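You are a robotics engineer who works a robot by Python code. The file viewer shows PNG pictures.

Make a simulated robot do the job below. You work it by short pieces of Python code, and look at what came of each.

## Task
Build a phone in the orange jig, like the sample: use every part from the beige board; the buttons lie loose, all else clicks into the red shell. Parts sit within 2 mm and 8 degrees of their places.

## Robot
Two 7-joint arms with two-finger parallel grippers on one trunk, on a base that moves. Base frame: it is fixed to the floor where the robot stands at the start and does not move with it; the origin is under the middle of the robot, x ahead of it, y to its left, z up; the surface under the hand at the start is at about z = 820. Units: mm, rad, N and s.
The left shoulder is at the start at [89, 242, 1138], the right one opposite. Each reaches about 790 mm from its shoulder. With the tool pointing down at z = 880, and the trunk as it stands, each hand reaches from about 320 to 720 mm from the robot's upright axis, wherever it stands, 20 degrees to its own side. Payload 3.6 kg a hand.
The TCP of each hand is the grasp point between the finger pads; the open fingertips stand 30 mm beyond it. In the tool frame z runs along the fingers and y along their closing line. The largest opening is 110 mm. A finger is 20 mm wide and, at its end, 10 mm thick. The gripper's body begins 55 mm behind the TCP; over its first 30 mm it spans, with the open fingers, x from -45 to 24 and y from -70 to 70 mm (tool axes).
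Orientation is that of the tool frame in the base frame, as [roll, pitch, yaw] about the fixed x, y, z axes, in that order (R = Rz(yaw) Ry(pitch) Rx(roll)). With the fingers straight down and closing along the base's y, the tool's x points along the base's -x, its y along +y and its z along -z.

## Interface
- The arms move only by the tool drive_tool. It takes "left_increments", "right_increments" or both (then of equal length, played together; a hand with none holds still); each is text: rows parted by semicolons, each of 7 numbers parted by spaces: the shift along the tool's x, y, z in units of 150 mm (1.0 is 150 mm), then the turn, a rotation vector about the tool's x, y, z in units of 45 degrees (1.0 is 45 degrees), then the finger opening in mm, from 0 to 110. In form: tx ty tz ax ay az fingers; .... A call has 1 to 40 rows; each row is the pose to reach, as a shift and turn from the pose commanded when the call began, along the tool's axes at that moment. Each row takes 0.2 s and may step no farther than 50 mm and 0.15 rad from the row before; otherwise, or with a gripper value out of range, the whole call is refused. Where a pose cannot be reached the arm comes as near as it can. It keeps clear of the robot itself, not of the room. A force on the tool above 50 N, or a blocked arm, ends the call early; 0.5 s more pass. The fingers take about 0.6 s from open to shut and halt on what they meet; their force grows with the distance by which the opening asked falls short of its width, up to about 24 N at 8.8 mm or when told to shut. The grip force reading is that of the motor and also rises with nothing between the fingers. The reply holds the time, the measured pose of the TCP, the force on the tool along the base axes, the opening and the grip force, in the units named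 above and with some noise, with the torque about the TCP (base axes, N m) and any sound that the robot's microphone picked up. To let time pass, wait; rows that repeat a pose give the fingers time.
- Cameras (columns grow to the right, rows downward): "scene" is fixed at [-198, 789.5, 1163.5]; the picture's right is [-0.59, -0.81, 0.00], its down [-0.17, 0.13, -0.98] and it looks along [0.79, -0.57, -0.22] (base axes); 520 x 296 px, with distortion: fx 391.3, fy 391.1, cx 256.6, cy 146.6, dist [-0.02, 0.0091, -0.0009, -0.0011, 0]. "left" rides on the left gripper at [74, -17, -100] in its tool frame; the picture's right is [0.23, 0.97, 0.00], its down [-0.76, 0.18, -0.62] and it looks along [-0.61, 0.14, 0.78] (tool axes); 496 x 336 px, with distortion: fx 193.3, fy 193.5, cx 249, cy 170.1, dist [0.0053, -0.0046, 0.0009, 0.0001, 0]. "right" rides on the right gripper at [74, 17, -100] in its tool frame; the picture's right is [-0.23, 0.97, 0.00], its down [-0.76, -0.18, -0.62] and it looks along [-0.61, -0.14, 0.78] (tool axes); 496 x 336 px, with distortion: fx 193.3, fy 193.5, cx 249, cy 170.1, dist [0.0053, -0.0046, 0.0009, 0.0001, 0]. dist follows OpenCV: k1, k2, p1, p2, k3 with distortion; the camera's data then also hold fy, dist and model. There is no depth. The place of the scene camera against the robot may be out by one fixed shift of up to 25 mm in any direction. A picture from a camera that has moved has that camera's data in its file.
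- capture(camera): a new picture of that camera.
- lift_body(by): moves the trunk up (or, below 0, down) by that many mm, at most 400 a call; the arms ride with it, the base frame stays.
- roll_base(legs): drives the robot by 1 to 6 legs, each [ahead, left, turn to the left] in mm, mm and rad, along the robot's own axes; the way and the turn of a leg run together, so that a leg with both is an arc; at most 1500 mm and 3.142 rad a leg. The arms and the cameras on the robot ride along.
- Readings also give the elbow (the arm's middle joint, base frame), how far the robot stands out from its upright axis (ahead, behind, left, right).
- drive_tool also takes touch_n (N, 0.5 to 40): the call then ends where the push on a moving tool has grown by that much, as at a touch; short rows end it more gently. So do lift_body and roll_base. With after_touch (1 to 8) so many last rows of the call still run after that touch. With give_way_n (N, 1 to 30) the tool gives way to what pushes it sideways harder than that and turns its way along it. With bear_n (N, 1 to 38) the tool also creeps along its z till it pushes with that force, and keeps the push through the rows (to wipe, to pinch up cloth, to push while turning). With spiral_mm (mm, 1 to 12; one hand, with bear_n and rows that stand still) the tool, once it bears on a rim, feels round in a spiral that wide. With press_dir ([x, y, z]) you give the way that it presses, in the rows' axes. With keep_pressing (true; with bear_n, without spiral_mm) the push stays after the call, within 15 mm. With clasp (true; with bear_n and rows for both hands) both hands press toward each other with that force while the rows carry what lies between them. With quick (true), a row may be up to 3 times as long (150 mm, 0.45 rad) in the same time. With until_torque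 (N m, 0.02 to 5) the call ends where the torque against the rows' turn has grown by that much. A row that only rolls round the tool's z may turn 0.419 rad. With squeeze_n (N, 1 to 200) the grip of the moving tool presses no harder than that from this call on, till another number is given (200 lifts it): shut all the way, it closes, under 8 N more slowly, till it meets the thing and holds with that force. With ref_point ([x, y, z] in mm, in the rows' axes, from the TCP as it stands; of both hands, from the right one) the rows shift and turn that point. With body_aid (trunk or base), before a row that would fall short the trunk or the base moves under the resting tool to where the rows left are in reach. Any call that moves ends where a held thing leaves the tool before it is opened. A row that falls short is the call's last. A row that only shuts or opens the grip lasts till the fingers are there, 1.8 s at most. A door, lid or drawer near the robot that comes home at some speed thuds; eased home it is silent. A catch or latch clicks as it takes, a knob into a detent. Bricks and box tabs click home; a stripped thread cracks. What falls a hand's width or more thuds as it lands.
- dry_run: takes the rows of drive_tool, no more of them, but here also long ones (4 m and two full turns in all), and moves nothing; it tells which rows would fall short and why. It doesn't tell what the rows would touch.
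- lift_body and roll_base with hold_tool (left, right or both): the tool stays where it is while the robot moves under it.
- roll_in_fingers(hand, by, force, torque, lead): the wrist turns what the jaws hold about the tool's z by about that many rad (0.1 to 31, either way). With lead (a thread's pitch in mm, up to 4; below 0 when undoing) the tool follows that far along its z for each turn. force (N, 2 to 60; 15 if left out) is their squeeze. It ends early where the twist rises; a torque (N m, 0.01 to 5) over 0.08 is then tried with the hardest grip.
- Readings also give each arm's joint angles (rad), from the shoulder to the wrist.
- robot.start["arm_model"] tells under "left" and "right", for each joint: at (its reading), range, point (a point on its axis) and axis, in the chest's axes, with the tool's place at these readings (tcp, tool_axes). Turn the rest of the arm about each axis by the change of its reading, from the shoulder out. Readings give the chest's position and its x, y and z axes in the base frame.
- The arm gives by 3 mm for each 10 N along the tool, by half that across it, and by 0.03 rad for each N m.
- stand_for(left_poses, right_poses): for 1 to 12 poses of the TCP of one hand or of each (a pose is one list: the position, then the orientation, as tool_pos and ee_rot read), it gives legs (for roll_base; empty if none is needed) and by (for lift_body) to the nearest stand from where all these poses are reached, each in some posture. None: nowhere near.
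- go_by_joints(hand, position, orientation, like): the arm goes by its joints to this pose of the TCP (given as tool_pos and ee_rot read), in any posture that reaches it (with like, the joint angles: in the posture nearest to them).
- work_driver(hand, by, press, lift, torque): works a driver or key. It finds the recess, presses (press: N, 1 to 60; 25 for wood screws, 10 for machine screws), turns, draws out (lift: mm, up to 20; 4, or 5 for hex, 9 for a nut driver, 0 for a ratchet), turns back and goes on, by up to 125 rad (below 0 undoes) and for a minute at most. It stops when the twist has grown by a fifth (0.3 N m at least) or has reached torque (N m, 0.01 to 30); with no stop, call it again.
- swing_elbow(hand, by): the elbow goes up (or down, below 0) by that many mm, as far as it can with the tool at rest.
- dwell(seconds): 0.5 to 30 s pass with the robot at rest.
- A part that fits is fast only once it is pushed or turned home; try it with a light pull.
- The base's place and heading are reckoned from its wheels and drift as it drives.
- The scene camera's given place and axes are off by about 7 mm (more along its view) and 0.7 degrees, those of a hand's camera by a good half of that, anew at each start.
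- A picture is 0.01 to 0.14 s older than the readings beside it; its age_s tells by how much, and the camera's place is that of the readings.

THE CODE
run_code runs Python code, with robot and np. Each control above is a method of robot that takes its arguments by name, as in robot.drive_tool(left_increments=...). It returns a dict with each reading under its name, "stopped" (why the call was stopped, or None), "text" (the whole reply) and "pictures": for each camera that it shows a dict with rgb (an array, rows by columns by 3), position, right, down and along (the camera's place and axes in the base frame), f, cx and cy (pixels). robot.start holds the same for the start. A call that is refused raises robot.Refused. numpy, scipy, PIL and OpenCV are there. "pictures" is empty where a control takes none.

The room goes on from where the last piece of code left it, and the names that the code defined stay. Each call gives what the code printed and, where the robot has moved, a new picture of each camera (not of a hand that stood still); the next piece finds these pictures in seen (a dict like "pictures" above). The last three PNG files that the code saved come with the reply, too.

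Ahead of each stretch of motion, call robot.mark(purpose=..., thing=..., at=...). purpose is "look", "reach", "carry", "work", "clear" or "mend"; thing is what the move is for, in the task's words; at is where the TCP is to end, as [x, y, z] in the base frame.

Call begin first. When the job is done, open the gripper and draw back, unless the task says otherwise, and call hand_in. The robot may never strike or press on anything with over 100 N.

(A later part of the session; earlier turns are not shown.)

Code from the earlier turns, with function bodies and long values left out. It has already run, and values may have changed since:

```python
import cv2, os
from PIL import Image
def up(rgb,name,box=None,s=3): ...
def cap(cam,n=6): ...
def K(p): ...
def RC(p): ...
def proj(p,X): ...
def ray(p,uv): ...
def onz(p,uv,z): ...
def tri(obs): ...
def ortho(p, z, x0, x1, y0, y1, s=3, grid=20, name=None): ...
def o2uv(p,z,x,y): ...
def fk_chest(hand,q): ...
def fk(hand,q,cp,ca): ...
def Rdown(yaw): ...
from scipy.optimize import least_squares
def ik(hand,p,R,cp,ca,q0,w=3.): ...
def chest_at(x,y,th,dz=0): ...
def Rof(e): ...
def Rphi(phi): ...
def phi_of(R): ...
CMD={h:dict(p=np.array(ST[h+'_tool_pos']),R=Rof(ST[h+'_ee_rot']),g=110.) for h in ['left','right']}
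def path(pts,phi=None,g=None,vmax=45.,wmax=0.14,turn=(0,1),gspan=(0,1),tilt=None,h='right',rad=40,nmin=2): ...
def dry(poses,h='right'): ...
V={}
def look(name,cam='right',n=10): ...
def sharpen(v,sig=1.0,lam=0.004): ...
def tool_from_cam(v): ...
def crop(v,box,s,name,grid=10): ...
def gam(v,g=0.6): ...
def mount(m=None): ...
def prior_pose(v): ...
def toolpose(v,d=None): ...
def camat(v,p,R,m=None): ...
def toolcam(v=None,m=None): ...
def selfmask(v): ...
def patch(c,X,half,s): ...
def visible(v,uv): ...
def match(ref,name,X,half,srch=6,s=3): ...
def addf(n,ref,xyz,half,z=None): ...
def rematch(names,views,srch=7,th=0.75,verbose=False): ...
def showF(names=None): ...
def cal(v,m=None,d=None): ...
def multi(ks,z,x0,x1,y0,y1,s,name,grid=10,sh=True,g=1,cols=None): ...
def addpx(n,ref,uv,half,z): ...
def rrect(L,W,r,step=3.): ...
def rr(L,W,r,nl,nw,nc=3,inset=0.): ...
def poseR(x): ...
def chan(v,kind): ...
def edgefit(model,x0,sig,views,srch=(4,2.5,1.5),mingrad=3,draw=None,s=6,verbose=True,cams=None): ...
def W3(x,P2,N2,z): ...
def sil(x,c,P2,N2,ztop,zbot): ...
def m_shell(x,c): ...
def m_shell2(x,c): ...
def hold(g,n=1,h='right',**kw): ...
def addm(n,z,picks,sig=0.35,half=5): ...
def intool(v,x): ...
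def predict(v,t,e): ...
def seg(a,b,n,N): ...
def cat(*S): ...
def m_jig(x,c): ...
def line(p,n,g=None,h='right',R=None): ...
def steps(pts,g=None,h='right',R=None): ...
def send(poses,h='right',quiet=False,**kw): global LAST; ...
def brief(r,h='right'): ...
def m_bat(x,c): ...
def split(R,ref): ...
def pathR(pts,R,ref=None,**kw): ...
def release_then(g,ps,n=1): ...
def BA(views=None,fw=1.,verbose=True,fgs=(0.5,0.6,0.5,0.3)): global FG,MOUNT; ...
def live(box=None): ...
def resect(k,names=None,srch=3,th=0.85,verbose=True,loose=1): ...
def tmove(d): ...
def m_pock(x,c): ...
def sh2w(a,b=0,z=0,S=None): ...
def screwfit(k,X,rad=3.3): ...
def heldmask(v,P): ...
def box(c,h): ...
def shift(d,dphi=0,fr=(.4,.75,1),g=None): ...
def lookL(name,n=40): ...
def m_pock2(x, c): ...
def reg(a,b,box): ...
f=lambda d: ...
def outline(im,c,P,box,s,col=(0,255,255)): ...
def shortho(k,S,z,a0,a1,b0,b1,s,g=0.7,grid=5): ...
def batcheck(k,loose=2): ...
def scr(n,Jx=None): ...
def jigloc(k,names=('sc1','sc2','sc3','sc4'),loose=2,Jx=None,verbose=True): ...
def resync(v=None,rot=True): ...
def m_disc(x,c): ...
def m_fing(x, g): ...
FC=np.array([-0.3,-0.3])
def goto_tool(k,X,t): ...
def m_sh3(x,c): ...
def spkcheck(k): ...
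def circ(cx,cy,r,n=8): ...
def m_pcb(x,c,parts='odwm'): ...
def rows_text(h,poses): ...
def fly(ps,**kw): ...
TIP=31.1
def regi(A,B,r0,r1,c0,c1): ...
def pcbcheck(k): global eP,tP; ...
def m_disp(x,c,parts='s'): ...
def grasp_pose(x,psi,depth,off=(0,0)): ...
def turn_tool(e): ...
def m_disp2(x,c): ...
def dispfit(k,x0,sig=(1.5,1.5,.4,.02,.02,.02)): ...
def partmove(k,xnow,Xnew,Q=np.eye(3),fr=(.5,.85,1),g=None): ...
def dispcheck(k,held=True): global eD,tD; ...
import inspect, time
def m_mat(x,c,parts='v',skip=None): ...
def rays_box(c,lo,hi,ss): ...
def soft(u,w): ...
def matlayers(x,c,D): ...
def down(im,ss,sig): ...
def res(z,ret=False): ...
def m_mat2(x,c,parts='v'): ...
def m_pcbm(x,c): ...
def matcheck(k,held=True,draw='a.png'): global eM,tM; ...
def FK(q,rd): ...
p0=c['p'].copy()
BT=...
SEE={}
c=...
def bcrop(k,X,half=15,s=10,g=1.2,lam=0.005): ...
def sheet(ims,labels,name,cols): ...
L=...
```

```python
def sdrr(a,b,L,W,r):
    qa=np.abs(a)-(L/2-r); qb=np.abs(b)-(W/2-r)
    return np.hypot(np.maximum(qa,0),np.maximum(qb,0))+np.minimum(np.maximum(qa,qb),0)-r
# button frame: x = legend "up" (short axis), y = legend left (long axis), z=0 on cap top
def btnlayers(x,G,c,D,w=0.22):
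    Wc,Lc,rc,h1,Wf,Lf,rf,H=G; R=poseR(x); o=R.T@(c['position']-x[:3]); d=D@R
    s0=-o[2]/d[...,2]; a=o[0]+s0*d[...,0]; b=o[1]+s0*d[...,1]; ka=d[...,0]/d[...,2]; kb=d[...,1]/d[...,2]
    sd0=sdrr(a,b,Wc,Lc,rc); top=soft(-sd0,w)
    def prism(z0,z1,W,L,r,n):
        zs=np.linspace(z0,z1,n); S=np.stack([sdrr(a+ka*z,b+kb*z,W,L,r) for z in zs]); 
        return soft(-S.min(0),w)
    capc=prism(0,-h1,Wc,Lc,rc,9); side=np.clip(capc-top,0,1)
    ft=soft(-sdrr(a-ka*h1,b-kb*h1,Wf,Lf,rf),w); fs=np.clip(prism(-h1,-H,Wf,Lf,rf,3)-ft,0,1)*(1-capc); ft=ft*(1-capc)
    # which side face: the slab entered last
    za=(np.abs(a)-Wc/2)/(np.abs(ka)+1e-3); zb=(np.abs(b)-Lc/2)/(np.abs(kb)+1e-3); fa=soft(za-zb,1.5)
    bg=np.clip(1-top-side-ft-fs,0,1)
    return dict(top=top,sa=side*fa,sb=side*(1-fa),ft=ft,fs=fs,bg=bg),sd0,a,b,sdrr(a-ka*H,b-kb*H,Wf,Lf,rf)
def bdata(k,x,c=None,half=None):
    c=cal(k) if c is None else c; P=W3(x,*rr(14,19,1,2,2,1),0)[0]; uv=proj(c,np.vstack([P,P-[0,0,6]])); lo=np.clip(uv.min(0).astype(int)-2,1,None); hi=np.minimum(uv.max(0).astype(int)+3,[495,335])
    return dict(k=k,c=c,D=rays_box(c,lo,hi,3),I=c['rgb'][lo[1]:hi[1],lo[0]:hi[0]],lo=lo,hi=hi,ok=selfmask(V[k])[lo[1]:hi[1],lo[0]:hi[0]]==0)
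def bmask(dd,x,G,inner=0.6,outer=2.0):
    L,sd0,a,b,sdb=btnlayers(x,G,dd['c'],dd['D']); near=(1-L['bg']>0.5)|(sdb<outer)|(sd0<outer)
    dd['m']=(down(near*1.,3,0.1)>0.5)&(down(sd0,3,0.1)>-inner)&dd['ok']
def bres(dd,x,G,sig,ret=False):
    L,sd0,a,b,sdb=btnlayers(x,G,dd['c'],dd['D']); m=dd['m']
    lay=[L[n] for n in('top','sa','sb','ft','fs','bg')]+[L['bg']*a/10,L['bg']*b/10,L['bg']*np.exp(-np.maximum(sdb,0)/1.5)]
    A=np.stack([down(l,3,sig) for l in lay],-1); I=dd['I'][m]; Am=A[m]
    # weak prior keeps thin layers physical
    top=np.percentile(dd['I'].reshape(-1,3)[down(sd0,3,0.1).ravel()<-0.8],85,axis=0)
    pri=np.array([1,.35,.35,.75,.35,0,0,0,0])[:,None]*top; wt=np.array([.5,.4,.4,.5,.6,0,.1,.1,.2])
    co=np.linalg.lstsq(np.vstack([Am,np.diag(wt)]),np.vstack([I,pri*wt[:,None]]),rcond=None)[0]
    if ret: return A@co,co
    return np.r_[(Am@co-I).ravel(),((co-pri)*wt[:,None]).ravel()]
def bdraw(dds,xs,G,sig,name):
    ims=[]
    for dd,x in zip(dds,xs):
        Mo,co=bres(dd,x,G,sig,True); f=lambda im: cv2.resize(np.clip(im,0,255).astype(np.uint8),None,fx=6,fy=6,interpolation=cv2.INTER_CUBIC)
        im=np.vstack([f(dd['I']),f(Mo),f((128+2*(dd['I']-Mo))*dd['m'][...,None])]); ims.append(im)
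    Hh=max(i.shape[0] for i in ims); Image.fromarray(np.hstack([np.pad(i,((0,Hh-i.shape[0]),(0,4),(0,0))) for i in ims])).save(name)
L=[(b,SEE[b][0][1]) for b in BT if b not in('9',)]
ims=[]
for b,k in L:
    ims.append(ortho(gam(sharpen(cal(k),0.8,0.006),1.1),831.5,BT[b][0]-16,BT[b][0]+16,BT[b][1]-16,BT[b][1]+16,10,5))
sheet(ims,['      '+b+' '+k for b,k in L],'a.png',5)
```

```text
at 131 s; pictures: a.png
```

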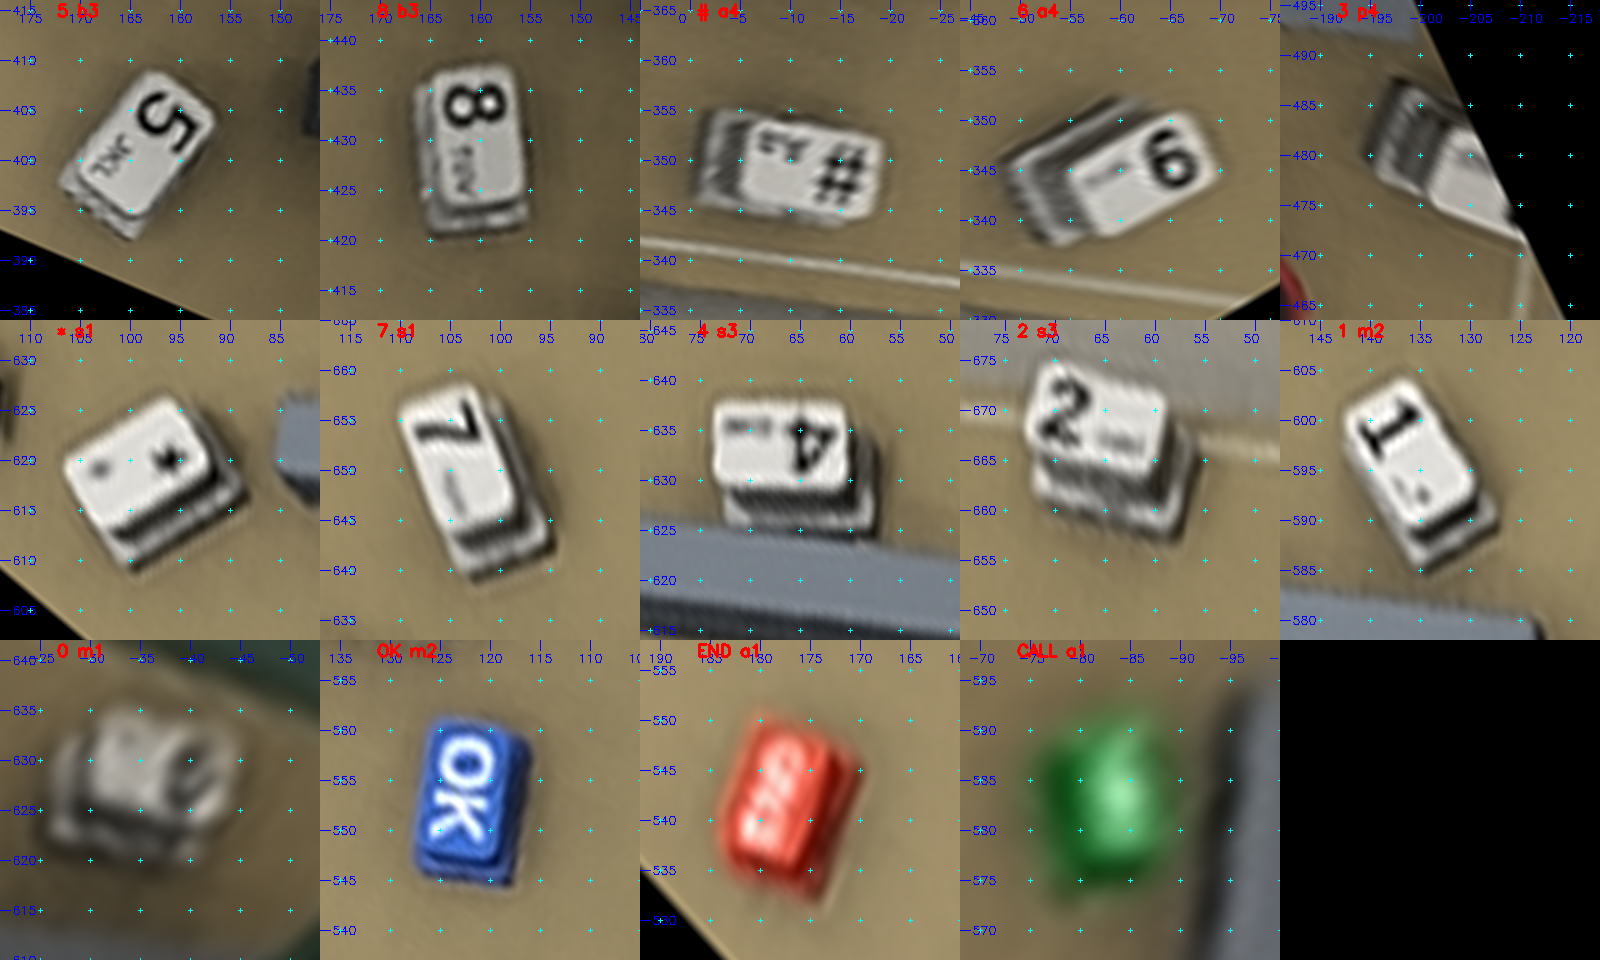

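```python
d2r=np.pi/180
XB={'5':[401.7,163.3,-125],'8':[430.3,160.3,-85],'#':[349.3,-12,172],'6':[344.7,-62.3,-152],'3':[477,-207,155],'*':[620,99.5,-150],'7':[651,104.3,-70],'4':[633.6,67,180],'2':[669,65.5,-12],'1':[596.7,136,-58],'0':[629,-37.5,170],'OK':[554.3,122.3,-98],'END':[542.3,178,-110],'CALL':[583.5,-83.5,-90]}
XB={b:np.r_[v[0],v[1],831.5,v[2]*d2r,0,0] for b,v in XB.items()}
G0=np.r_[8.8,13.8,1.5,4.3,10.2,15.2,0.3,5.3]
use={'5':['b3','b2','a4','b1'],'8':['b3','a4'],'#':['a4','d4'],'6':['a4','d4'],'1':['m2','m1'],'*':['s1']}
DD={b:[bdata(k,XB[b]) for k in ks] for b,ks in use.items()}
bs=list(use); nv=sum(len(v) for v in use.values())
def unpack(z):
    G=z[:8]; sig=z[8]; zt=z[9]; xs={b:np.r_[z[10+3*i:12+3*i],zt,z[12+3*i],0,0] for i,b in enumerate(bs)}; off=z[10+3*len(bs):].reshape(-1,2); return G,sig,xs,off
z=np.r_[G0,1.0,831.5,np.concatenate([XB[b][[0,1,3]] for b in bs]),np.zeros(2*nv)]
def res(z):
    G,sig,xs,off=unpack(z); out=[]; i=0
    for b in bs:
        for dd in DD[b]: out.append(bres(dd,xs[b]+np.r_[off[i],0,0,0,0],G,sig)/4); i+=1
    return np.r_[np.concatenate(out),off.ravel()/0.05]
t0=time.time()
for it in range(2):
    G,sig,xs,off=unpack(z)
    for b in bs:
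        for dd in DD[b]: bmask(dd,xs[b],G)
    sc=np.r_[[.3]*8,.1,.3,[.3,.3,.03]*len(bs),[.3]*(2*nv)]
    z0=z.copy(); r=least_squares(lambda u:res(z0+(u-1)*sc),np.ones(len(z)),diff_step=0.03,max_nfev=6,loss='soft_l1',f_scale=1.5); z=z0+(r.x-1)*sc
    print(z[:10].round(2),np.sqrt(np.mean(r.fun**2)),time.time()-t0)
G,sig,xs,off=unpack(z); print(off.round(2).ravel())
dds=[dd for b in bs for dd in DD[b]]; xx=[xs[b] for b in bs for dd in DD[b]]
bdraw(dds[:8],[x+np.r_[o,0,0,0,0] for x,o in zip(xx,off)][:8],G,sig,'a.png')
```

```text
[  8.29  13.31   1.47   3.66   9.23  14.46   0.59   5.65   0.86 831.92] 1.936356179824343 27.175910711288452
[  8.39  13.42   1.51   3.7    9.26  14.57   0.45   5.63   0.81 831.95] 2.127942391547625 54.488067626953125
[-0.01 -0.05  0.01 -0.08 -0.58 -0.21 -0.05 -0.01 -0.11  0.03 -0.36 -0.06  0.1  -0.25 -0.08 -0.24  0.06  0.05 -0.04 -0.05 -0.   -0.05  0.02  0.07 -0.    1.41]
at 131 s; pictures: a.png
```

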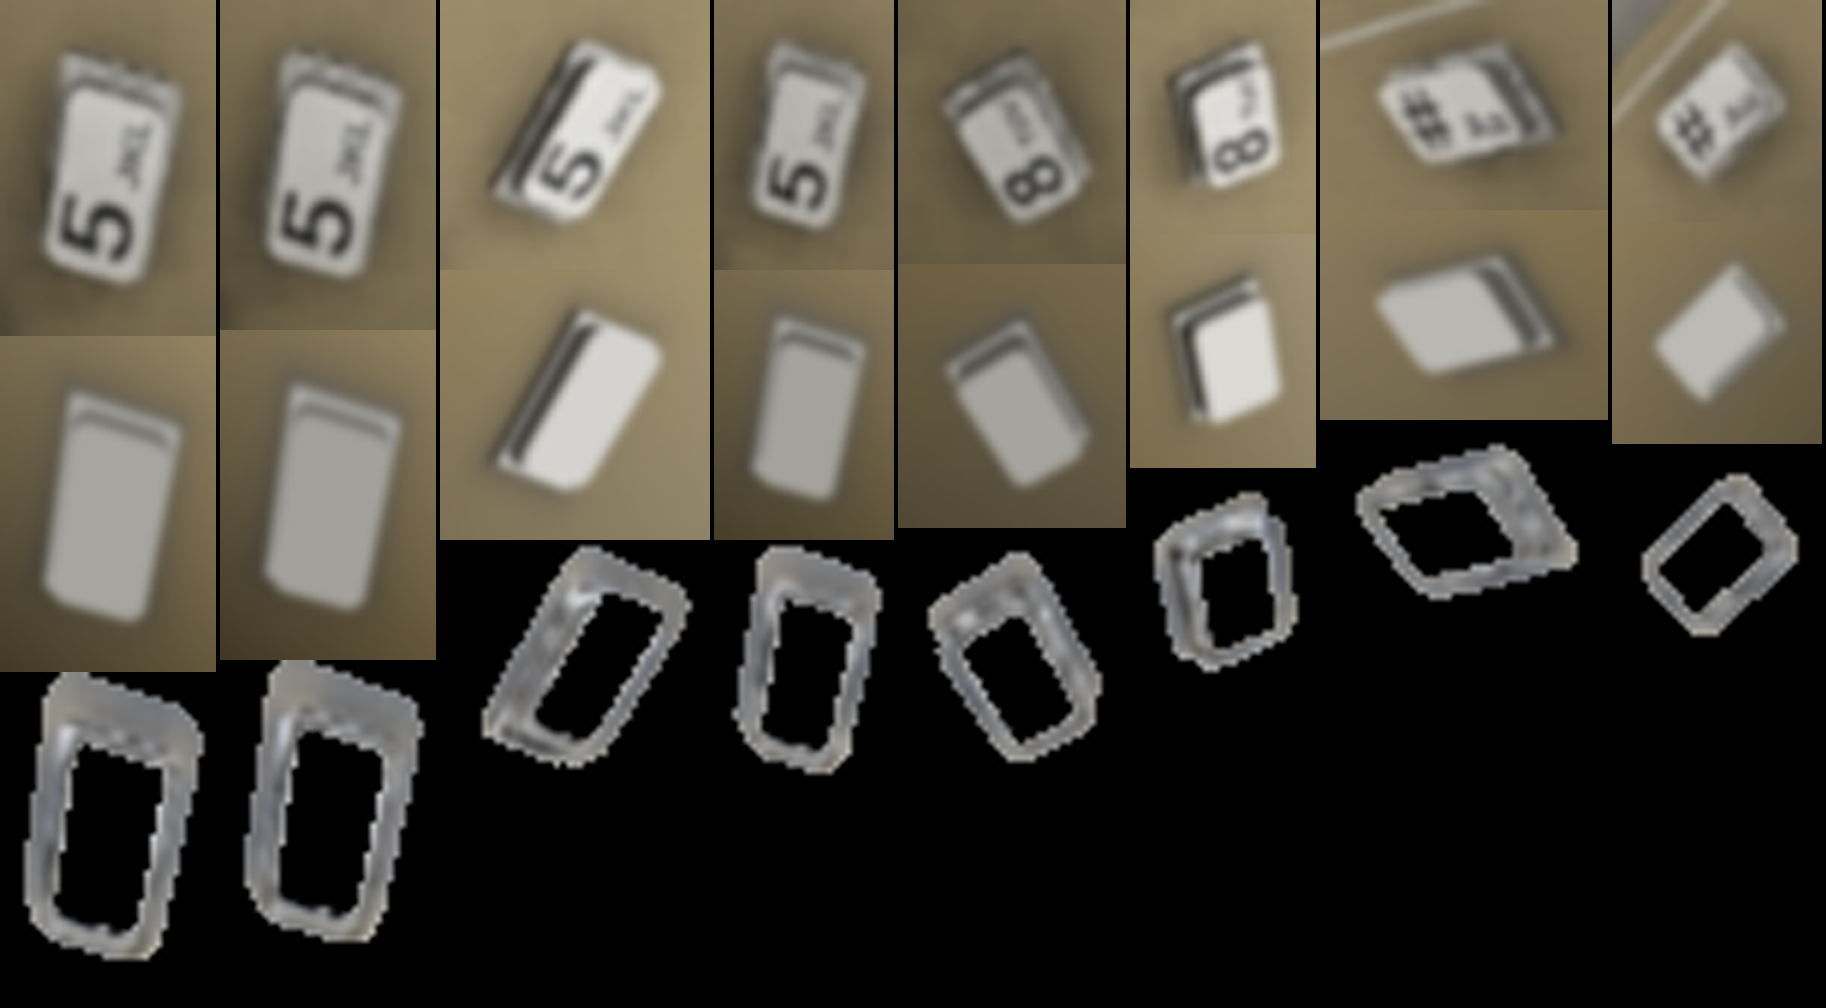

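```python
GB=G.copy(); 
for b in bs: XB[b]=xs[b]
multi(['m1','s1','m2'],832.3,525,685,15,215,4,'a.png',grid=10,g=0.8)
multi(['m1','a1','r1'],832.3,540,660,-220,10,3.2,'b.png',grid=10,g=0.8,cols=2)
def upright(k,x,s=14,g=1.1):
    return shortho(k,x,0,-8,8,-11,11,s,g=g,grid=0)
L=[('6','a4'),('6','d4'),('#','a4'),('3','p1'),('3','s4'),('END','a1'),('END','p1'),('0','m1'),('5','b3'),('1','m2')]
sheet([upright(k,XB[b]) for b,k in L],[b+' '+k for b,k in L],'c.png',5)
```

```text
at 131 s; pictures: b.png, c.png
```

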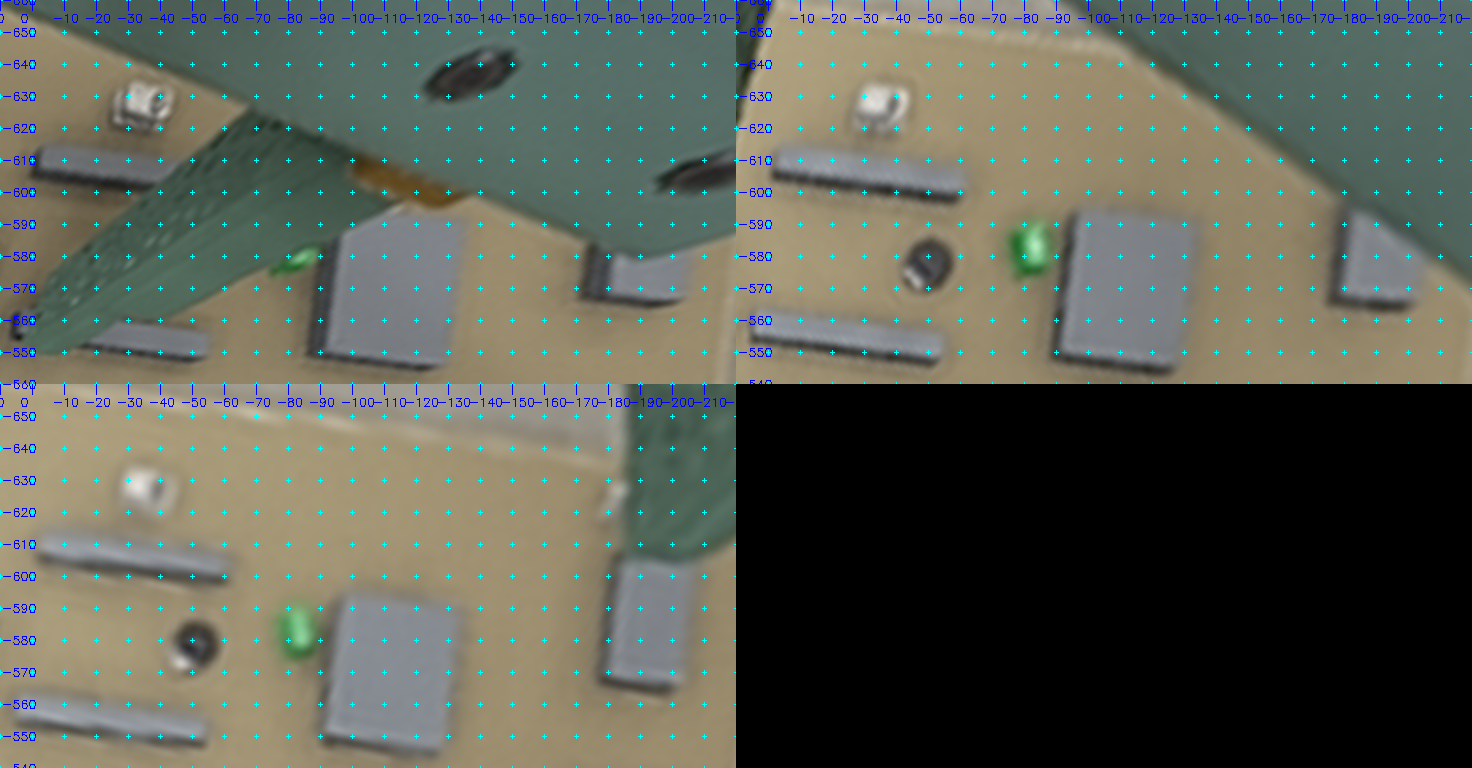

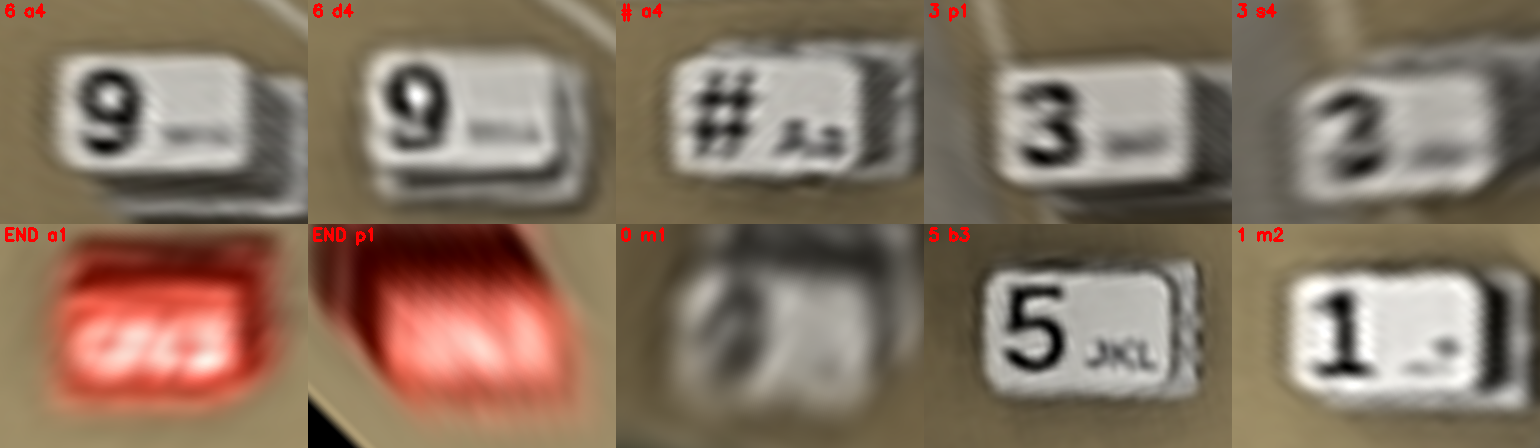

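```python
XB['9']=XB.pop('6'); BT['9'],BT['6']=BT['6'],BT['9']; SEE['9'],SEE['6']=SEE['6'],SEE['9']
XB['6']=np.r_[623,-183,831.9,0,0,0]
multi(['m1','s1'],832.3,525,685,15,215,4.5,'e.png',grid=10,g=0.8)
multi(['a2','b1'],832.3,380,460,120,200,7,'f.png',grid=10,g=0.8)
```

```text
at 131 s; pictures: e.png, f.png
```

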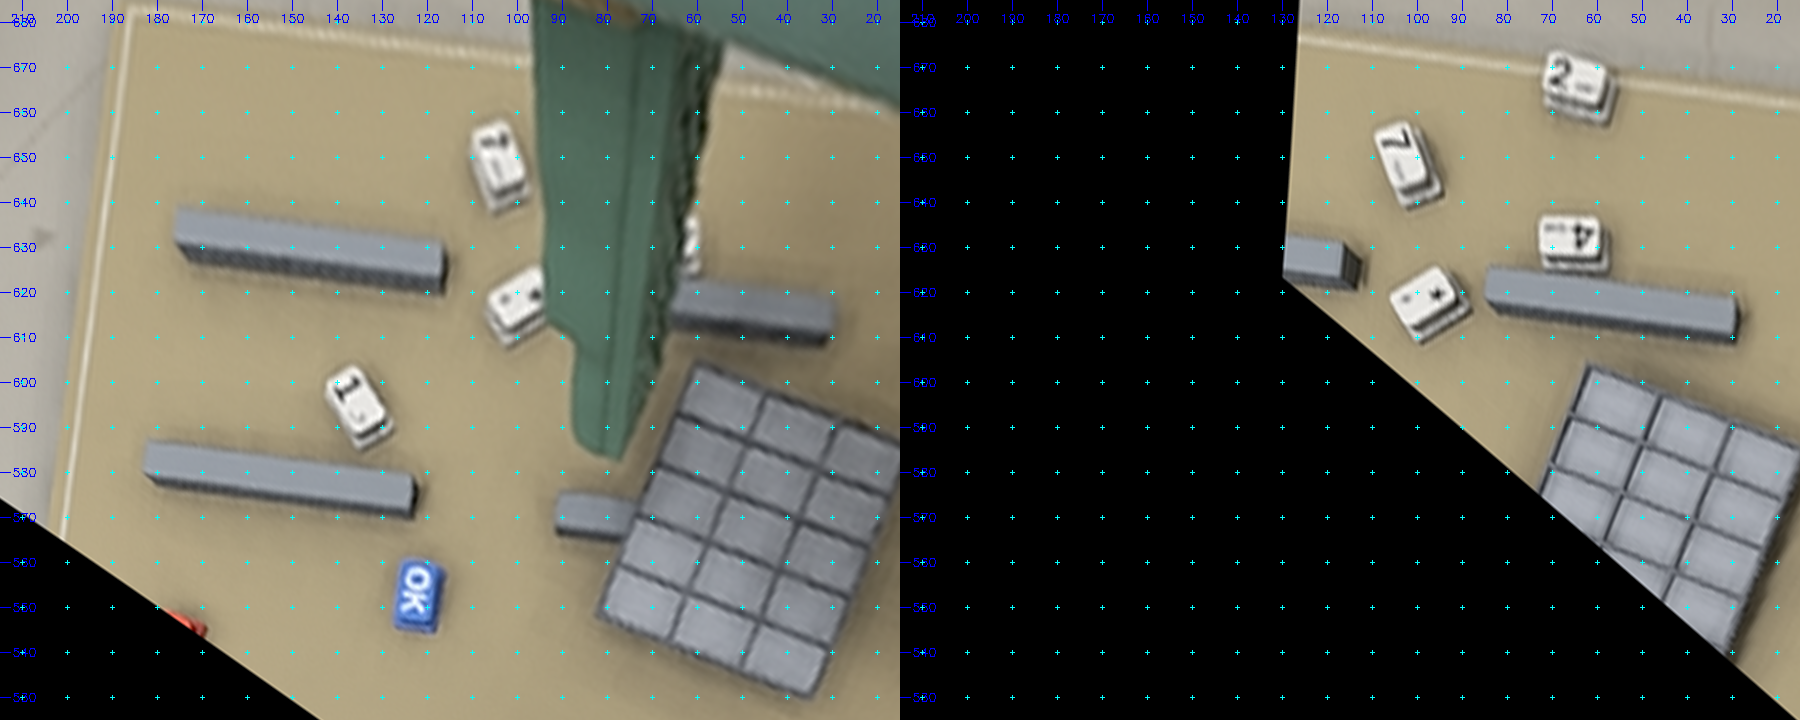

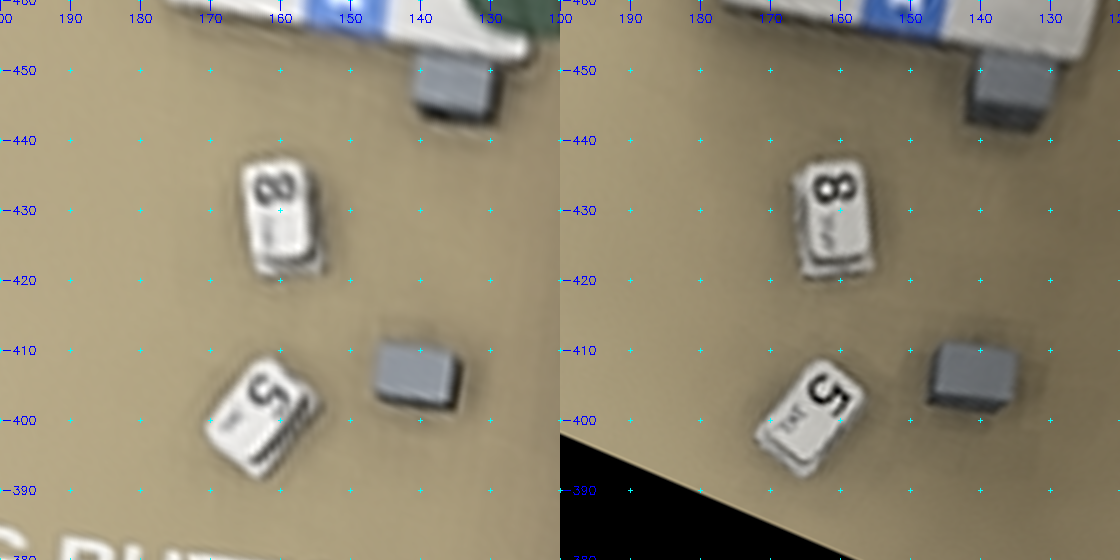

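```python
OBS=[[(573.5,123),(580.5,122.5),(587,182.5),(580,183)],[(624,116.5),(632,116),(638.5,175.5),(630.5,176)],[(618,85),(625.5,84),(620,29),(612.5,30)],[(568,91),(576,91),(570,35),(562,36)],
[(606,-2),(614,-3),(608,-61),(600,-60)],[(556,4),(564,3),(557,-54),(549,-54)],[(550,-92),(595,-97),(591,-134),(546,-129)],[(568,-179),(608,-183),(605,-207),(566,-203)],
[(403.5,146.5),(411,146),(410,135),(402.5,135.5)],[(446,141),(453,141),(452,129),(445,130)]]
PLACED=[]
def polypts(P,st=0.5):
    P=np.array(P,float); return np.vstack([np.linspace(P[i],P[(i+1)%len(P)],max(2,int(np.linalg.norm(P[i]-P[(i+1)%len(P)])/st))) for i in range(len(P))])
def clearance(b,psi,off=0,gap=3):
    x=XB[b]; ph=x[3]+psi; u=np.array([np.cos(ph),np.sin(ph)]); w=np.array([-u[1],u[0]]); half=(6.8 if abs(np.cos(psi))>.5 else 4.3)
    pts=[polypts(P) for P in OBS]+[W3(XB[o],*rr(8.6,13.6,1,6,8,1),0)[0][:,:2] for o in XB if o!=b and o not in PLACED]
    Q=np.vstack(pts)-x[:2]; a=Q@u-off; c=np.abs(Q@w)
    return sdrr(a,c-(half+(gap+10.5)/2),20,gap+10.5,0).min()
for b in XB:
    print(b,XB[b][:2].round(0),round(XB[b][3]/d2r),' B:',[round(clearance(b,0,o),1) for o in(-4,-2,0,2,4)],' A:',[round(clearance(b,-np.pi/2,o),1) for o in(-4,-2,0,2,4)])
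```

```text
5 [402. 164.] -128  B: [np.float64(-1.8), np.float64(-0.9), np.float64(-1.8), np.float64(-2.9), np.float64(-4.2)]  A: [np.float64(-1.9), np.float64(0.1), np.float64(2.1), np.float64(4.1), np.float64(6.1)]
8 [430. 160.] -83  B: [np.float64(0.3), np.float64(0.3), np.float64(0.3), np.float64(0.3), np.float64(0.3)]  A: [np.float64(3.4), np.float64(3.6), np.float64(4.6), np.float64(6.2), np.float64(6.6)]
# [349. -11.] 170  B: [np.float64(22.4), np.float64(22.4), np.float64(22.4), np.float64(22.4), np.float64(22.4)]  A: [np.float64(28.7), np.float64(30.7), np.float64(32.7), np.float64(34.7), np.float64(36.7)]
3 [ 477. -207.] 155  B: [np.float64(68.2), np.float64(70.1), np.float64(72.0), np.float64(73.8), np.float64(75.7)]  A: [np.float64(70.6), np.float64(69.6), np.float64(68.7), np.float64(67.8), np.float64(67.0)]
* [619.  98.] -147  B: [np.float64(-3.9), np.float64(-5.4), np.float64(-6.5), np.float64(-6.7), np.float64(-6.7)]  A: [np.float64(-3.6), np.float64(-2.0), np.float64(-0.0), np.float64(-0.7), np.float64(-1.9)]
7 [651. 104.] -70  B: [np.float64(3.5), np.float64(5.5), np.float64(6.5), np.float64(6.5), np.float64(6.5)]  A: [np.float64(6.9), np.float64(5.1), np.float64(3.3), np.float64(1.5), np.float64(-0.1)]
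4 [634.  67.] 180  B: [np.float64(2.1), np.float64(0.1), np.float64(-1.9), np.float64(-3.8), np.float64(-5.6)]  A: [np.float64(-6.3), np.float64(-6.1), np.float64(-5.9), np.float64(-5.7), np.float64(-5.5)]
2 [669.  66.] -12  B: [np.float64(13.7), np.float64(14.8), np.float64(15.8), np.float64(17.1), np.float64(18.4)]  A: [np.float64(12.4), np.float64(12.0), np.float64(11.9), np.float64(11.9), np.float64(11.9)]
1 [596. 136.] -58  B: [np.float64(-6.6), np.float64(-6.5), np.float64(-5.7), np.float64(-4.7), np.float64(-3.8)]  A: [np.float64(-1.0), np.float64(-2.1), np.float64(-3.1), np.float64(-4.3), np.float64(-5.5)]
0 [629. -38.] 170  B: [np.float64(11.0), np.float64(9.0), np.float64(7.0), np.float64(5.1), np.float64(3.1)]  A: [np.float64(-0.3), np.float64(-0.1), np.float64(0.0), np.float64(0.2), np.float64(0.3)]
OK [554. 122.] -98  B: [np.float64(-1.7), np.float64(-1.6), np.float64(-1.5), np.float64(-1.5), np.float64(-1.4)]  A: [np.float64(4.5), np.float64(6.5), np.float64(8.5), np.float64(10.5), np.float64(12.5)]
END [542. 178.] -110  B: [np.float64(13.9), np.float64(14.4), np.float64(14.8), np.float64(15.3), np.float64(15.8)]  A: [np.float64(19.7), np.float64(21.7), np.float64(23.7), np.float64(25.7), np.float64(27.7)]
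CALL [584. -84.] -90  B: [np.float64(3.9), np.float64(2.0), np.float64(0.0), np.float64(-1.8), np.float64(-3.6)]  A: [np.float64(-5.6), np.float64(-5.8), np.float64(-6.0), np.float64(-6.2), np.float64(-6.4)]
9 [345. -62.] -151  B: [np.float64(18.9), np.float64(20.1), np.float64(21.3), np.float64(22.6), np.float64(23.8)]  A: [np.float64(29.9), np.float64(28.0), np.float64(26.2), np.float64(24.3), np.float64(22.5)]
6 [ 623. -183.] 0  B: [np.float64(1.8), np.float64(3.8), np.float64(5.8), np.float64(7.8), np.float64(9.8)]  A: [np.float64(-2.8), np.float64(-2.8), np.float64(-2.8), np.float64(-2.8), np.float64(-2.8)]
at 131 s; pictures: none, as the robot has not moved
```

```python
def fingermask(v,grow=1.2):
    g=v['rd']['right_opening']/2 if 'gtrue' not in v else v['gtrue']/2
    m=np.zeros((336*4,496*4),np.uint8); tc=toolcam()
    for sg in (1,-1):
        for (z0,z1,t,w) in ((31.1,-55,10.5,10),(6,-55,19,10.5)):
            P=np.array([[FC[0]+x,FC[1]+sg*y,z] for x in(-w,w) for y in (g,g+t) for z in (z0,z1)])
            cv2.fillConvexPoly(m,cv2.convexHull(((proj(tc,P)+.5)*4).astype(np.int32)),1)
    cv2.fillPoly(m,[4*np.array([[105,217],[400,168],[432,180],[440,222],[496,290],[496,336],[50,336],[95,262]])],1)
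    k=int(grow*4); m=cv2.dilate(m,cv2.getStructuringElement(cv2.MORPH_ELLIPSE,(2*k+1,2*k+1)))
    return (cv2.resize(m.astype(np.float32),(496,336),interpolation=cv2.INTER_AREA)>0.3).astype(np.uint8)
LG=np.array([(a,b,0) for a in np.arange(-3,3.01,1.0) for b in np.arange(-5.5,5.51,1.0)])
def bdata(k,x,c=None,extra=None):
    c=cal(k) if c is None else c; P=W3(x,*rr(14,19,1,2,2,1),0)[0]; uv=proj(c,np.vstack([P,P-[0,0,6]])); lo=np.clip(uv.min(0).astype(int)-2,1,None); hi=np.minimum(uv.max(0).astype(int)+3,[495,335])
    fm=fingermask(V[k]) if extra is None else fingermask(V[k])|extra
    return dict(k=k,c=c,D=rays_box(c,lo,hi,3),I=c['rgb'][lo[1]:hi[1],lo[0]:hi[0]],lo=lo,hi=hi,ok=fm[lo[1]:hi[1],lo[0]:hi[0]]==0)
def bmask(dd,x,G,outer=2.0):
    L,sd0,a,b,sdb=btnlayers(x,G,dd['c'],dd['D']); near=(1-L['bg']>0.5)|(sdb<outer)|(sd0<outer)
    dd['m']=(down(near*1.,3,0.1)>0.5)&dd['ok']; s=down(sd0,3,0.1); I=dd['I'][(s<-0.7)&dd['ok']]
    dd['top']=np.percentile(I,80 if not dd.get('col') else 15,axis=0)
def bres(dd,x,G,sig,ret=False):
    L,sd0,a,b,sdb=btnlayers(x,G,dd['c'],dd['D']); m=dd['m'] if not ret else np.ones_like(dd['m'])
    lay=[L[n] for n in('top','sa','sb','ft','fs','bg')]+[L['bg']*a/10,L['bg']*b/10,L['bg']*np.exp(-np.maximum(sdb,0)/1.5),L['top']*a/5,L['top']*b/7]
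    A=np.stack([down(l,3,sig)[m] for l in lay],-1); yy,xx=np.nonzero(m)
    uv=proj(dd['c'],LG@poseR(x).T+x[:3])-dd['lo']; sc=np.linalg.norm(uv[1]-uv[0]); s2=sig**2+0.08+(0.3*sc)**2
    B=np.exp(-((xx[:,None]-uv[:,0])**2+(yy[:,None]-uv[:,1])**2)/(2*s2))*sc*sc/(2*np.pi*s2); A=np.c_[A,B]
    I=dd['I'][m]; k=dd['m'][m]
    pri=np.r_[1,.35,.35,.75,.35,np.zeros(6+len(LG))][:,None]*dd['top']; wt=np.r_[1.5,.4,.4,.5,.6,0,.1,.1,.2,1,1,np.full(len(LG),0.12)]
    Ak=A[k]; co=np.linalg.solve(Ak.T@Ak+np.diag(wt**2+1e-9),Ak.T@I[k]+(wt**2)[:,None]*pri)
    if ret: return (A@co).reshape(m.shape+(3,)),co
    return np.r_[(A@co-I).ravel(),((co-pri)*wt[:,None]).ravel()]
def lsq(f,z0,sc,n=6,step=0.05):
    z0=np.array(z0,float); sc=np.array(sc,float)
    r=least_squares(lambda u:f(z0+(u-1)*sc),np.ones(len(z0)),diff_step=step,max_nfev=n,loss='soft_l1',f_scale=1.5); return z0+(r.x-1)*sc,r
use={'5':['b3','b2','a4','b1'],'8':['b3','a4'],'#':['a4','d4'],'9':['a4','d4'],'1':['m2','m1'],'4':['s1','s3'],'7':['s1','m1']}
DD={b:[bdata(k,XB[b]) for k in ks] for b,ks in use.items()}; bs=list(use); nv=sum(len(v) for v in use.values())
G=np.r_[8.6,13.6,1.5,3.9,9.6,14.7,0.4,5.6]; sig=0.85; PV={}
t0=time.time()
for it in range(3):
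    for b in bs:
        for dd in DD[b]:
            x0=PV.get((b,dd['k']),np.r_[XB[b][:2],831.9,XB[b][3:]]); bmask(dd,x0,G)
            u,_=lsq(lambda u:bres(dd,np.r_[u[:2],831.9,u[2],0,0],G,sig)/4,x0[[0,1,3]],[.3,.3,.03],n=5); PV[b,dd['k']]=np.r_[u[:2],831.9,u[2],0,0]
    u,r=lsq(lambda u:np.concatenate([bres(dd,PV[b,dd['k']],u[:8],u[8])/4 for b in bs for dd in DD[b]]),np.r_[G,sig],[.3]*8+[.1],n=4); G,sig=u[:8],u[8]
    print(u.round(2),np.sqrt(np.mean(r.fun**2)).round(2),round(time.time()-t0))
for b in bs: print(b,[(dd['k'],PV[b,dd['k']][[0,1,3]].round(2).tolist()) for dd in DD[b]])
dds=[dd for b in bs for dd in DD[b]]
bdraw(dds[:8],[PV[b,dd['k']] for b in bs for dd in DD[b]][:8],G,sig,'a.png')
```

```text
[ 8.52 13.42  1.78  3.88  9.4  14.56  0.61  5.43  0.73] 1.8 12
[ 8.51 13.39  1.75  3.76  9.37 14.56  0.57  5.32  0.73] 1.78 22
[ 8.5  13.38  1.77  3.7   9.36 14.57  0.55  5.25  0.73] 1.78 32
5 [('b3', [401.71, 163.73, -2.24]), ('b2', [401.73, 163.71, -2.24]), ('a4', [401.1, 163.56, -2.25]), ('b1', [401.6, 163.89, -2.25])]
8 [('b3', [430.23, 160.57, -1.45]), ('a4', [430.04, 160.34, -1.45])]
# [('a4', [349.03, -11.75, 2.98]), ('d4', [348.91, -11.72, 2.97])]
9 [('a4', [344.52, -61.79, -2.64]), ('d4', [344.48, -61.85, -2.66])]
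1 [('m2', [596.25, 136.13, -1.01]), ('m1', [596.25, 136.31, -1.01])]
4 [('s1', [632.9, 66.44, 3.12]), ('s3', [633.22, 66.68, 3.12])]
7 [('s1', [650.8, 104.12, -1.21]), ('m1', [650.92, 104.53, -1.25])]
at 131 s; pictures: a.png
```

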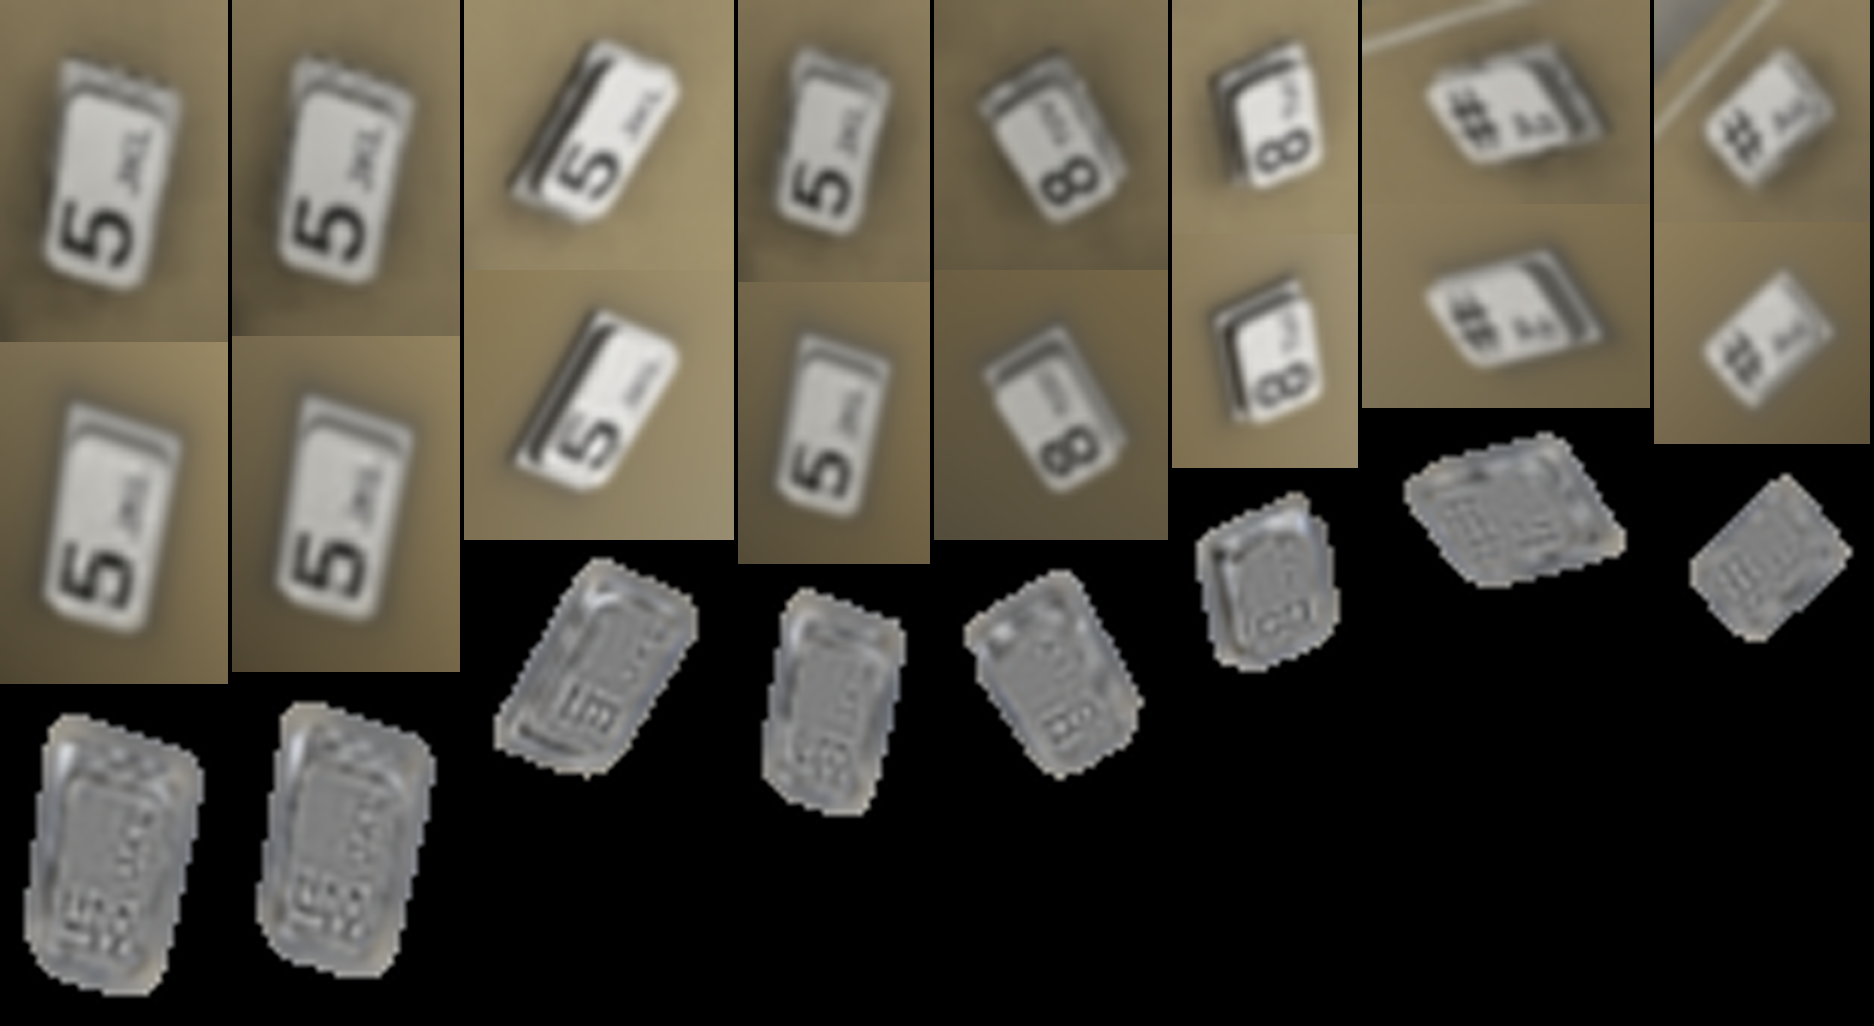

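```python
GB=G.copy(); SIGB=sig; ZB=831.9
for b in bs: XB[b]=np.mean([PV[b,dd['k']] for dd in DD[b]],0)
XB['4'][3]=-3.16; XB['#'][3]-=2*np.pi; XB['3'][3]-=2*np.pi; XB['0'][3]-=2*np.pi
COL={'OK','END','CALL'}
def btnfit(k,x0,col=False,extra=None,draw=None,free=(0,1,3),n=2):
    x=np.array(x0,float); free=list(free); sc=np.array([.3,.3,.3,.03,.03,.03])
    for it in range(n):
        dd=bdata(k,x,extra=extra); dd['col']=col; bmask(dd,x,GB,outer=3.0 if it==0 and n>1 else 2.0)
        def f(u):
            y=x.copy(); y[free]=u; return bres(dd,y,GB,SIGB if it or n==1 else 1.1)/4
        u,r=lsq(f,x[free],sc[free],n=8); x[free]=u
    if draw:
        Mo,co=bres(dd,x,GB,SIGB,True); g=lambda im: cv2.resize(np.clip(im,0,255).astype(np.uint8),None,fx=9,fy=9,interpolation=cv2.INTER_CUBIC)
        Image.fromarray(np.hstack([g(dd['I']),g(Mo),g((128+2*(dd['I']-Mo))*dd['m'][...,None])])).save(draw)
    btnfit.rms=np.sqrt(np.mean(r.fun**2)); return x
def width(psi): return GB[1] if abs(np.cos(psi))>.5 else GB[0]
def bgrasp(x,psi,off,depth):
    ph=x[3]+psi; Rg=Rphi(ph); return x[:3]+off*np.array([np.cos(ph),np.sin(ph),0])-Rg@np.r_[FC,TIP-depth],ph
def flyfast(mk):
    try: return fly(mk(0.27))
    except robot.Refused as e:
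        print('refused',e); return fly(mk(0.14))
DEPTH=1.9; B={}
def topick(b,psi,off=0,gap=3,up0=32,h=22):
    B.clear(); B.update(b=b,psi=psi,off=off,gap=gap,n=0)
    pg,ph=bgrasp(XB[b],psi,off,DEPTH); p=CMD['right']['p']
    robot.mark(purpose='reach',thing='button '+b,at=pg.round(1).tolist())
    pts=[p+[0,0,up0]]
    t=(p[1]-280)/(p[1]-pg[1]); xm=p[0]+t*(pg[0]-p[0])
    if xm>425: pts.append([425,280,925])
    pts+=[pg+[0,0,56],pg+[0,0,h]]
    r=flyfast(lambda w:path(pts,phi=ph,g=width(psi)+2*gap,turn=(0.08,0.88),gspan=(0.15,0.6),wmax=w,rad=45))
    return bview()
def bview(draw='a.png'):
    b=B['b']; B['n']+=1; k='k%s_%d'%(b,B['n']); v=look(k,n=20); B['k']=k
    resect(k,live((-300,300)),loose=2)
    x=btnfit(k,XB[b],b in COL,draw=draw); B['x']=x; t,e=intool(v,x); B['t']=t
    print(b,x[:4].round(2),'was',XB[b][:4].round(2),'rms %.2f'%btnfit.rms,'| in tool',(t-np.r_[FC,TIP]).round(2),'yaw err %.3f'%((e[0]+B['psi']+np.pi)%(2*np.pi)-np.pi))
    return v
v=topick('#',0)
up(gam(sharpen(v,0.8,0.008),0.8)['rgb'],'b.png',s=2)
```

```text
Traceback (most recent call last):
  File "code118", line 41, in <module>
    v=topick('#',0)
  File "code118", line 33, in topick
    r=flyfast(lambda w:path(pts,phi=ph,g=width(psi)+2*gap,turn=(0.08,0.88),gspan=(0.15,0.6),wmax=w,rad=45))
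  File "code118", line 21, in flyfast
    try: return fly(mk(0.27))
                ~~~^^^^^^^^^^
  File "code67", line 13, in fly
    if 'every row is in reach' not in t: raise RuntimeError(t)
                                         ^^^^^^^^^^^^^^^^^^^^^
RuntimeError: right hand would fall short: row 13, 14, 15, 16 (row 13: joint 4 at its end (1 is at the shoulder); short by 21.0 mm and 0.175 rad; another posture of the arm reaches the last pose; with body_aid the robot looks for a place from which the rows are in reach)
at 131 s; pictures: scene
```

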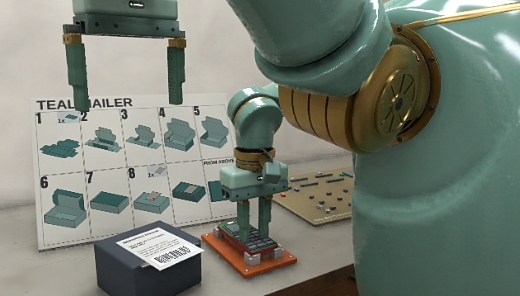

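```python
p=CMD['right']['p']
for b,psi in (('#',0),('9',-np.pi/2),('9',0)):
    pg,ph=bgrasp(XB[b],psi,0,DEPTH)
    for via,hh in (([[400,250,915]],45),([[420,250,910],[400,60,895]],38),([[440,200,910],[420,20,890]],30)):
        for w in (0.27,0.14):
            ps=path([p+[0,0,28]]+via+[pg+[0,0,hh],pg+[0,0,18]],phi=ph,g=19.5,turn=(0.08,0.88),wmax=w)
            print(b,psi,via,hh,w,len(ps),dry(ps)[:200])
```

```text
# 0 [[400, 250, 915]] 45 0.27 17 every row is in reach
# 0 [[400, 250, 915]] 45 0.14 28 every row is in reach
# 0 [[420, 250, 910], [400, 60, 895]] 38 0.27 17 every row is in reach
# 0 [[420, 250, 910], [400, 60, 895]] 38 0.14 28 every row is in reach
# 0 [[440, 200, 910], [420, 20, 890]] 30 0.27 17 every row is in reach
# 0 [[440, 200, 910], [420, 20, 890]] 30 0.14 28 every row is in reach
9 -1.5707963267948966 [[400, 250, 915]] 45 0.27 20 every row is in reach
9 -1.5707963267948966 [[400, 250, 915]] 45 0.14 34 every row is in reach
9 -1.5707963267948966 [[420, 250, 910], [400, 60, 895]] 38 0.27 20 every row is in reach
9 -1.5707963267948966 [[420, 250, 910], [400, 60, 895]] 38 0.14 34 every row is in reach
9 -1.5707963267948966 [[440, 200, 910], [420, 20, 890]] 30 0.27 20 every row is in reach
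9 -1.5707963267948966 [[440, 200, 910], [420, 20, 890]] 30 0.14 35 every row is in reach
9 0 [[400, 250, 915]] 45 0.27 14 every row is in reach
9 0 [[400, 250, 915]] 45 0.14 23 every row is in reach
9 0 [[420, 250, 910], [400, 60, 895]] 38 0.27 14 every row is in reach
9 0 [[420, 250, 910], [400, 60, 895]] 38 0.14 23 every row is in reach
9 0 [[440, 200, 910], [420, 20, 890]] 30 0.27 15 every row is in reach
9 0 [[440, 200, 910], [420, 20, 890]] 30 0.14 23 every row is in reach
at 131 s; pictures: scene
```

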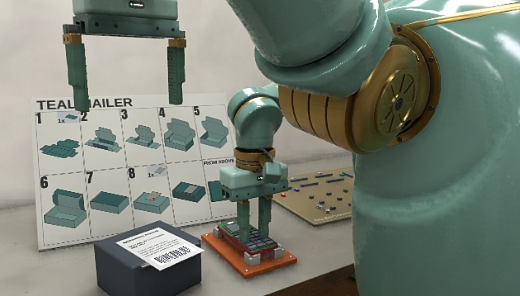

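```python
def via_for(a,b,z=913):
    """a point that keeps the way off the sign and off the robot's own shoulder"""
    far=b if b[1]<a[1] else a
    if far[0]<420 and far[1]<100: return [[412,200,z-3]]
    t=(a[1]-280)/(a[1]-b[1]); xm=a[0]+t*(b[0]-a[0])
    return [[425,280,z+3]] if xm>425 else []
def topick(b,psi,off=0,gap=3,up0=28,h=20):
    B.clear(); B.update(b=b,psi=psi,off=off,gap=gap,n=0)
    pg,ph=bgrasp(XB[b],psi,off,DEPTH); p=CMD['right']['p']
    robot.mark(purpose='reach',thing='button '+b,at=pg.round(1).tolist())
    pts=[p+[0,0,up0]]+via_for(p,pg)+[pg+[0,0,h+22],pg+[0,0,h]]
    r=flyfast(lambda w:path(pts,phi=ph,g=width(psi)+2*gap,turn=(0.08,0.9),gspan=(0.15,0.6),wmax=w,rad=45))
    return bview()
v=topick('#',0)
up(gam(sharpen(v,0.8,0.008),0.8)['rgb'],'b.png',s=2)
```

```text
refused row 2 steps farther than a row can; nothing moved
t=137.4 pos [351.7, -10.2, 883.1] cmd [349.2 -12.1 881.1] phi 170.5 zaxis [ 0.0034 -0.0042] F [-0.5, 0.7, 0.6] M [-0.01, -0.01, 0.0] open 19.8 grip 0.1 q [1.52, 1.4, -1.6, 2.5, -2.35, 1.74, 0.85]
resect k#_1 9 [ 0.48 -0.78  0.25] [ 0.0006 -0.0022 -0.0007] rms 0.16 tool [352.51 -11.54 883.51]
# [349.01 -11.58 831.9   -3.34] was [348.97 -11.73 831.9   -3.31] rms 1.19 | in tool [-3.47  0.78 20.49] yaw err -0.029
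at 137 s; pictures: scene, right, a.png, b.png
```

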